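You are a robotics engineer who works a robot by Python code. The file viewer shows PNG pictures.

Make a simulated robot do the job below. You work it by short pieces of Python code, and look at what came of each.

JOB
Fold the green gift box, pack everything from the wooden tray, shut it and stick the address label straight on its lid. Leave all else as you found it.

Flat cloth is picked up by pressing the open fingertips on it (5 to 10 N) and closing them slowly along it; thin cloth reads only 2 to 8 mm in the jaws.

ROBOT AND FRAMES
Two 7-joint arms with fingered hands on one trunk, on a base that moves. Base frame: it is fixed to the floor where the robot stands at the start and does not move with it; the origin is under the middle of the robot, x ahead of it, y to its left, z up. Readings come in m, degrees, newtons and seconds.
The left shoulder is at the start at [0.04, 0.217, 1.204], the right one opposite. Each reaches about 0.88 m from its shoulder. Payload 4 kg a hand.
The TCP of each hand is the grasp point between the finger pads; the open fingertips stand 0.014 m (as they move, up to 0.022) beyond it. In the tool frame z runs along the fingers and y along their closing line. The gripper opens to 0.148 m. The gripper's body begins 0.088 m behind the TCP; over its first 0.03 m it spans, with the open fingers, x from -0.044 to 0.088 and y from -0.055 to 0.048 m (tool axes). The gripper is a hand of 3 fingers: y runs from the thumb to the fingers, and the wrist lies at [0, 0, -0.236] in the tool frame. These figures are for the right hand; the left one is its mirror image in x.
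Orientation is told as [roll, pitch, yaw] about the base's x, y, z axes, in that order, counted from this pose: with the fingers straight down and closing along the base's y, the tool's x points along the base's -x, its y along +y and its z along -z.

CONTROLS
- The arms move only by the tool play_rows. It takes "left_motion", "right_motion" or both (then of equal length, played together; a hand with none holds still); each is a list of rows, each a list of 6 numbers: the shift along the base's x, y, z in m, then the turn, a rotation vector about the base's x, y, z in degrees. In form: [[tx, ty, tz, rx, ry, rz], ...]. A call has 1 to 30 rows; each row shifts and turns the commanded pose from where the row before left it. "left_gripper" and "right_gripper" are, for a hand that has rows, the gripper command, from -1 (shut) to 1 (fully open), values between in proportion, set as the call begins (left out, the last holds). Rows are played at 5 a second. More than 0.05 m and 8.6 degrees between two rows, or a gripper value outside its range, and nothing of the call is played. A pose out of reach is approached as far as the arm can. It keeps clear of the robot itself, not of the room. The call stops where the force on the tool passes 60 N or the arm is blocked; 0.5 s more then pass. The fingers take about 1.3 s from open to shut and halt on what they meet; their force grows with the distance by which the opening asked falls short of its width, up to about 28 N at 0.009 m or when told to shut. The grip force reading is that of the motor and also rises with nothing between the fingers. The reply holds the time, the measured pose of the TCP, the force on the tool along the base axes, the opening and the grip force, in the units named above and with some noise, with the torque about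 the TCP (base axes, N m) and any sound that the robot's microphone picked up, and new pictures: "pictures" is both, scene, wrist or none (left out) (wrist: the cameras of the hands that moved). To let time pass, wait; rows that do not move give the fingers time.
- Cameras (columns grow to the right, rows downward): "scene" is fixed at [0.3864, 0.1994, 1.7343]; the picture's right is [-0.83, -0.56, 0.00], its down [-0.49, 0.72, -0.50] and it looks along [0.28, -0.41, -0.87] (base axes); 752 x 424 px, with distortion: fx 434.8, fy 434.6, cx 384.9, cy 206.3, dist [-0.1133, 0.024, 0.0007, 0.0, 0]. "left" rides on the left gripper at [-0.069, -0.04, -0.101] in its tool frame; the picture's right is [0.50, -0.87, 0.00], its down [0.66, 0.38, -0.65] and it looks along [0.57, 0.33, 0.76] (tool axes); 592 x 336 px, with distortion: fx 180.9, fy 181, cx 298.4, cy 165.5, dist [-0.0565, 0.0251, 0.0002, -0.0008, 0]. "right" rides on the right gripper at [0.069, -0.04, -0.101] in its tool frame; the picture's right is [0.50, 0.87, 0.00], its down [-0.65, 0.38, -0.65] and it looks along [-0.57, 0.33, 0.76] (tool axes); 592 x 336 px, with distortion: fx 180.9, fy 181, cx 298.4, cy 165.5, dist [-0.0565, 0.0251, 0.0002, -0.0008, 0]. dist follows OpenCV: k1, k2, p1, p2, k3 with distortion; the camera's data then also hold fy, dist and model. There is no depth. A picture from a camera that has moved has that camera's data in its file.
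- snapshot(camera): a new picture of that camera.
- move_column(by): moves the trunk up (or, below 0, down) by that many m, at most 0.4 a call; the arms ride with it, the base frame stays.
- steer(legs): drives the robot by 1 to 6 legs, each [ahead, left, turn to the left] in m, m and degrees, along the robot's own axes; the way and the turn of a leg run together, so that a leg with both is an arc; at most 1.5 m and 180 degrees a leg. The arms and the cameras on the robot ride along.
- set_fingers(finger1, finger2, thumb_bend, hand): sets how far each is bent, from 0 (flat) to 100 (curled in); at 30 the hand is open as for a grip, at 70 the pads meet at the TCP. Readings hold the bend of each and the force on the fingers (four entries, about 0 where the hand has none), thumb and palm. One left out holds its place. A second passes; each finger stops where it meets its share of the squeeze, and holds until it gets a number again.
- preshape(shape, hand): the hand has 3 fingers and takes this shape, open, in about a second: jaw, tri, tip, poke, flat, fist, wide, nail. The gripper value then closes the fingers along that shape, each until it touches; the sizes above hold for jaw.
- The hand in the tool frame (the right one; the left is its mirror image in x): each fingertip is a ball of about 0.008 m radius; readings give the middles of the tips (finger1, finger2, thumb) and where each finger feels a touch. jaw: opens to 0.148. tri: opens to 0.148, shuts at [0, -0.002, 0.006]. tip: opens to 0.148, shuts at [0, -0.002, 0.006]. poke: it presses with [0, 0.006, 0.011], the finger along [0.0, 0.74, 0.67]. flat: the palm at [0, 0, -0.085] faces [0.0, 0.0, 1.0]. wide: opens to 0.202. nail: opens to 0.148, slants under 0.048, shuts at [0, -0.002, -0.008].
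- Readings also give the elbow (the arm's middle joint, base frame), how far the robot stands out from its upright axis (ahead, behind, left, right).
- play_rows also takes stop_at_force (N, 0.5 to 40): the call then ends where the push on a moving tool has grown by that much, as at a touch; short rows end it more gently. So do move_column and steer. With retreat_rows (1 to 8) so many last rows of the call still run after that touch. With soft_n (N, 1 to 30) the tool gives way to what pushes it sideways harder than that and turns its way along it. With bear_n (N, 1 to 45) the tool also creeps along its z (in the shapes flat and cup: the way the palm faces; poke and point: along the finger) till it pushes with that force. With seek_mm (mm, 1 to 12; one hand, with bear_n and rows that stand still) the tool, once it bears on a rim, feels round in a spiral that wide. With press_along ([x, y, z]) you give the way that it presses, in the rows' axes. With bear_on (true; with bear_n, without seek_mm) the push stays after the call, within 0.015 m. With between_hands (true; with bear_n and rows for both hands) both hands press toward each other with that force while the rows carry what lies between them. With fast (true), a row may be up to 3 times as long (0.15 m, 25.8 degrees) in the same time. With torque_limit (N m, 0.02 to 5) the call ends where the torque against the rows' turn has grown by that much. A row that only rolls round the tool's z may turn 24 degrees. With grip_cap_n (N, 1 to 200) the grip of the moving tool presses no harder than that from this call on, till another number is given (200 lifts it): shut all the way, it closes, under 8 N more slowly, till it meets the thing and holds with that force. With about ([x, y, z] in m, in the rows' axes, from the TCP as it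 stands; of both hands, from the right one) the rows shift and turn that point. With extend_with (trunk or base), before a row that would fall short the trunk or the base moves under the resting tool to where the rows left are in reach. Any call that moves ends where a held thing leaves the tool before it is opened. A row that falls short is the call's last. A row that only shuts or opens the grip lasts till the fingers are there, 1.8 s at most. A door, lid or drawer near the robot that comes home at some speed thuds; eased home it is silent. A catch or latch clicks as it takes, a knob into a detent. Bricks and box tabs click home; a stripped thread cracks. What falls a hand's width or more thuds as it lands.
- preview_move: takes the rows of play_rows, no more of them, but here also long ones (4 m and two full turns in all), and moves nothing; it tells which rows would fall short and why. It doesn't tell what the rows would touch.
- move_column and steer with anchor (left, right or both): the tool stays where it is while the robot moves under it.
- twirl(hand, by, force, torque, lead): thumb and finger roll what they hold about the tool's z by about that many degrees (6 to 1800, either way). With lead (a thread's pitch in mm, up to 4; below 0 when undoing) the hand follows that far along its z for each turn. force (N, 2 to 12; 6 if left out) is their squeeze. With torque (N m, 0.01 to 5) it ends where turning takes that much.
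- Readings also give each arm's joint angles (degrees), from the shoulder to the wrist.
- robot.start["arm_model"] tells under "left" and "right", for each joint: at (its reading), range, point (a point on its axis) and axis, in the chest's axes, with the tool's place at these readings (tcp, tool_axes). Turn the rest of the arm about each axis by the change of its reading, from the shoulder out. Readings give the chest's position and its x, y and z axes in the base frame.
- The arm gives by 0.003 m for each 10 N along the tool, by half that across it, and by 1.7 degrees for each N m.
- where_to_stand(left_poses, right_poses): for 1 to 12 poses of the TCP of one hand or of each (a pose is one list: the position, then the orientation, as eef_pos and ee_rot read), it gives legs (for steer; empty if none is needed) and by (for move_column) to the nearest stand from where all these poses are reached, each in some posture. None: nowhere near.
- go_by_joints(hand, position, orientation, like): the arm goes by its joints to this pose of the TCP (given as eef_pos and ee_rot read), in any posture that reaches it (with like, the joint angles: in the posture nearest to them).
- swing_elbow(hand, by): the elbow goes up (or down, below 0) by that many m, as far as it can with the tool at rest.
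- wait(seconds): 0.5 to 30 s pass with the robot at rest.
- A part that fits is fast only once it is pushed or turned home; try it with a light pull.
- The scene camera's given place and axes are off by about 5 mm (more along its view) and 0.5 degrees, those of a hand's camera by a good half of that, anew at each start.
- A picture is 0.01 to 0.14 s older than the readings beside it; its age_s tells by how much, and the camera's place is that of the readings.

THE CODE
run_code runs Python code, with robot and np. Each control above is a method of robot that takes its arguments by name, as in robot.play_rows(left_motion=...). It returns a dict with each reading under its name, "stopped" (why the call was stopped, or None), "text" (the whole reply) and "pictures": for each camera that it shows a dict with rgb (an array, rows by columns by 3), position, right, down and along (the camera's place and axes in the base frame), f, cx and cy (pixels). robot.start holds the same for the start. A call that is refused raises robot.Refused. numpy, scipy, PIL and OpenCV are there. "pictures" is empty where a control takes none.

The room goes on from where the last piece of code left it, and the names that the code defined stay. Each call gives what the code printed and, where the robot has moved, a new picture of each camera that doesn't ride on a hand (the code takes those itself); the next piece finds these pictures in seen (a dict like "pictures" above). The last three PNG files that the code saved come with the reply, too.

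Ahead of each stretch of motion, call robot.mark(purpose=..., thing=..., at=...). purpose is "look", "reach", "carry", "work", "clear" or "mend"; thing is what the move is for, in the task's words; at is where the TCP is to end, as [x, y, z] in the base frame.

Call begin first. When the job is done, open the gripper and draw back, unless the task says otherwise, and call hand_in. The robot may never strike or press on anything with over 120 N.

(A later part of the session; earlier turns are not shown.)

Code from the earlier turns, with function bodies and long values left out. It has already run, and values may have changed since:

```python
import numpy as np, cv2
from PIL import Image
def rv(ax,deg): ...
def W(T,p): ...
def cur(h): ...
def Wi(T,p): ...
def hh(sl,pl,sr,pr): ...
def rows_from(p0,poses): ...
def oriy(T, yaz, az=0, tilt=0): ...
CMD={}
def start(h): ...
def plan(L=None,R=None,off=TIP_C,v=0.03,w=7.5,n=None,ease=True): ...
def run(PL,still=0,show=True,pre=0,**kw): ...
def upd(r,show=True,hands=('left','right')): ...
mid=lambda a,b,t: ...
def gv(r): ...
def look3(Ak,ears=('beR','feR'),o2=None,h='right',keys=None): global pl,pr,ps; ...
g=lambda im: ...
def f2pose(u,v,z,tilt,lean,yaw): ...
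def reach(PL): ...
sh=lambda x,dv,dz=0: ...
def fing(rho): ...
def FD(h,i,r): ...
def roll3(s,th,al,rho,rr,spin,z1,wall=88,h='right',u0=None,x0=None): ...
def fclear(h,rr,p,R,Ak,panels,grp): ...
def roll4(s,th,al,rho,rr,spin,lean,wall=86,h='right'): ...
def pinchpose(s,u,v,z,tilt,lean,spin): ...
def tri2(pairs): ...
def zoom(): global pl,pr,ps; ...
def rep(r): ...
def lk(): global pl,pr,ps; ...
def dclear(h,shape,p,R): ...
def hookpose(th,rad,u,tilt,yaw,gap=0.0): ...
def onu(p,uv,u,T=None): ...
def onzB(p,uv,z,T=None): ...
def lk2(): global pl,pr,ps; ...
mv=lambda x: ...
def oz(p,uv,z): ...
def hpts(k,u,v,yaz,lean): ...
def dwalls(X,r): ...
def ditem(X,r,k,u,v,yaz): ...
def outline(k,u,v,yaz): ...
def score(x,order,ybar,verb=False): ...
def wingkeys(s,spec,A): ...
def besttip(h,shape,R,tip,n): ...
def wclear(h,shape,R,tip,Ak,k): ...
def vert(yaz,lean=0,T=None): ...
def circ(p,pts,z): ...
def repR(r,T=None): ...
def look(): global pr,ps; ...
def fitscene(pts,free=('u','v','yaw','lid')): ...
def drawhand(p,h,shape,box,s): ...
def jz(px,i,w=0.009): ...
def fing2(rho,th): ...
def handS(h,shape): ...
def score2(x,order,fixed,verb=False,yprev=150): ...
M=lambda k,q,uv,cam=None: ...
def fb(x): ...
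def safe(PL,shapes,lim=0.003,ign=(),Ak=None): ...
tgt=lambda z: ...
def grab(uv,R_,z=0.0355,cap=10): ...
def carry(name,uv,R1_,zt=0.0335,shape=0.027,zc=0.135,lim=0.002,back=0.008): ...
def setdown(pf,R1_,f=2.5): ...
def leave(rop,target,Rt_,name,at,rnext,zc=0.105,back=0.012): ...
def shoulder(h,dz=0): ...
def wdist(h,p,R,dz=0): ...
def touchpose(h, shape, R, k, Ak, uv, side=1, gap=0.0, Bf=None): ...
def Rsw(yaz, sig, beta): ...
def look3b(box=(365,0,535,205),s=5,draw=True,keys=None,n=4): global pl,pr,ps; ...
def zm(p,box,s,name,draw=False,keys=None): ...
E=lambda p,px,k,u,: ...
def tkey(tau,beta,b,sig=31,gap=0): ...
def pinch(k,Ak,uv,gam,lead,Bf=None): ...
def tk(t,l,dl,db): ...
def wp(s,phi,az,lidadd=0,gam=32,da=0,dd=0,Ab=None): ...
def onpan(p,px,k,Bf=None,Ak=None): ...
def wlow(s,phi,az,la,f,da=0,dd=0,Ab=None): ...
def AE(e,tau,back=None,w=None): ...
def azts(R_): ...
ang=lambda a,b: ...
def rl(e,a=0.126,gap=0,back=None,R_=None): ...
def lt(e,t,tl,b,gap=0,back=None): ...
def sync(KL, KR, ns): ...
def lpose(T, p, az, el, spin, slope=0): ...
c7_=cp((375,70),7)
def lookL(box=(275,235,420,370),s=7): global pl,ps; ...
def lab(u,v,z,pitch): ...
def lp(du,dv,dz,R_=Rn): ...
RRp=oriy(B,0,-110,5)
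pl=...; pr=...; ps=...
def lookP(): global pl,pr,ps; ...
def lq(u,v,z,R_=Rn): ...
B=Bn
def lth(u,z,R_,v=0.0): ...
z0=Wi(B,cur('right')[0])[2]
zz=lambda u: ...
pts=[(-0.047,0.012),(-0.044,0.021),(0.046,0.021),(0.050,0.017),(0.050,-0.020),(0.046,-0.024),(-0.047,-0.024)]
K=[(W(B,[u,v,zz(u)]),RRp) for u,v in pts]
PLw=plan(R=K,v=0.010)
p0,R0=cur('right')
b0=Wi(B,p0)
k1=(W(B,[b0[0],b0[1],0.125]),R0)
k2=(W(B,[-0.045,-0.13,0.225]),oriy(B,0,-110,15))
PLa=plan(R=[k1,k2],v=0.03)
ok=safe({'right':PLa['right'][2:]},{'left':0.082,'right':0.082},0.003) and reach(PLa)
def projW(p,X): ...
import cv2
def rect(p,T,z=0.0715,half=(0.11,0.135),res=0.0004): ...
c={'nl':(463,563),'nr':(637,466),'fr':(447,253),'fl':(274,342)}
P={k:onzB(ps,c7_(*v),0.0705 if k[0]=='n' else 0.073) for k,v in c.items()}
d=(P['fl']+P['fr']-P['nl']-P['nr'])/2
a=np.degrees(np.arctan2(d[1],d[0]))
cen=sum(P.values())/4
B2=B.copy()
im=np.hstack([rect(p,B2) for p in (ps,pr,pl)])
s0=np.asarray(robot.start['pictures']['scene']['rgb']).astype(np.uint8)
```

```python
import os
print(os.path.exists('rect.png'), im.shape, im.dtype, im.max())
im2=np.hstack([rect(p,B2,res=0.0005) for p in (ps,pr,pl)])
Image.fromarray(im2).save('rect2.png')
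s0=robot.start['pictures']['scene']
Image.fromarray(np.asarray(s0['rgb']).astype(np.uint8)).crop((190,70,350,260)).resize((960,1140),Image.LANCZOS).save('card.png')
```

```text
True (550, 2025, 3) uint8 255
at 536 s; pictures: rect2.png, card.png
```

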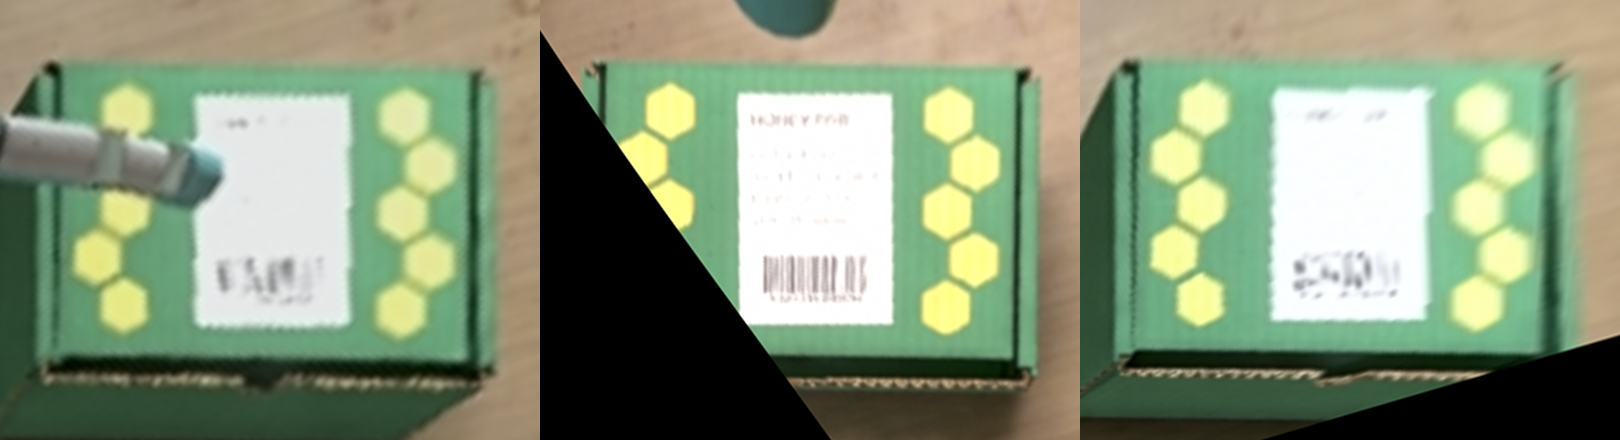

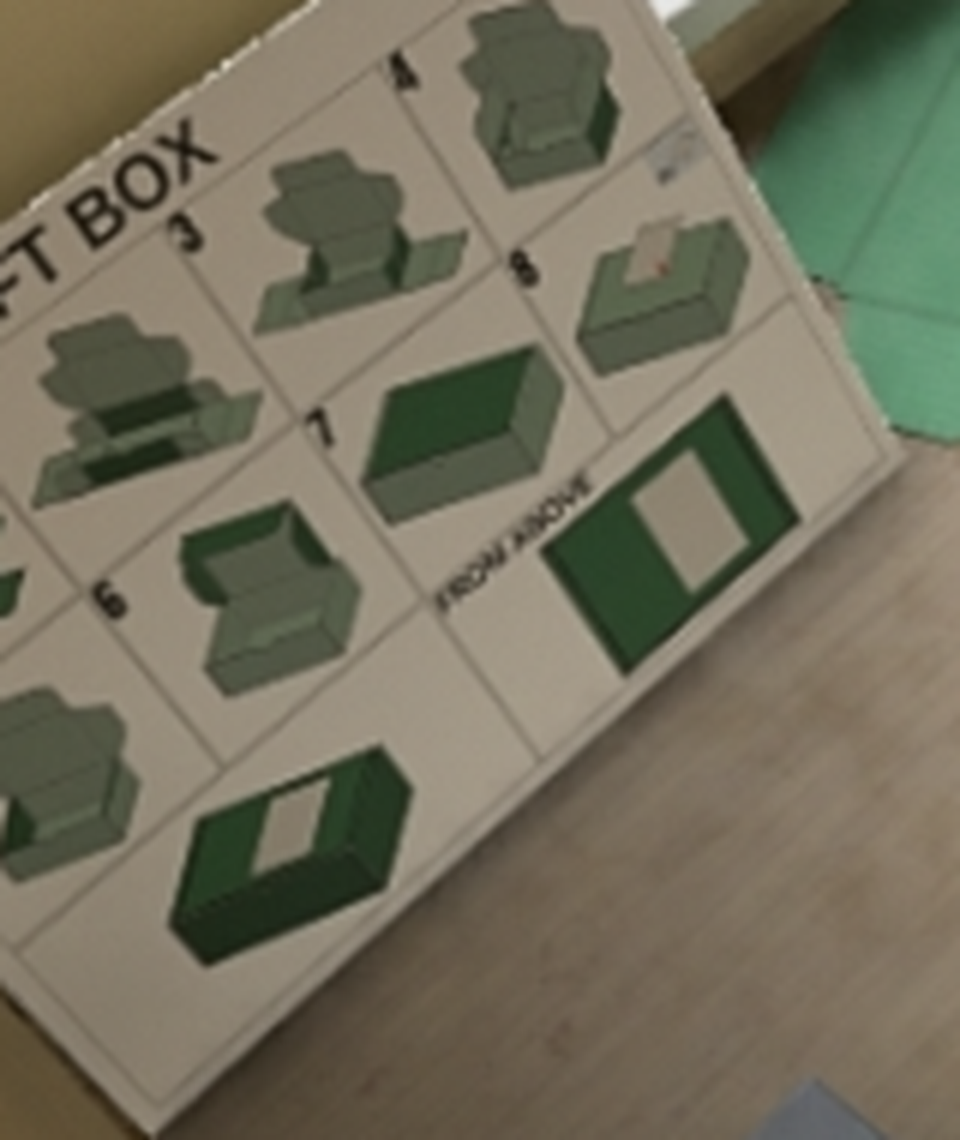

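Request:
hand_in()

```text
Handed in.
```

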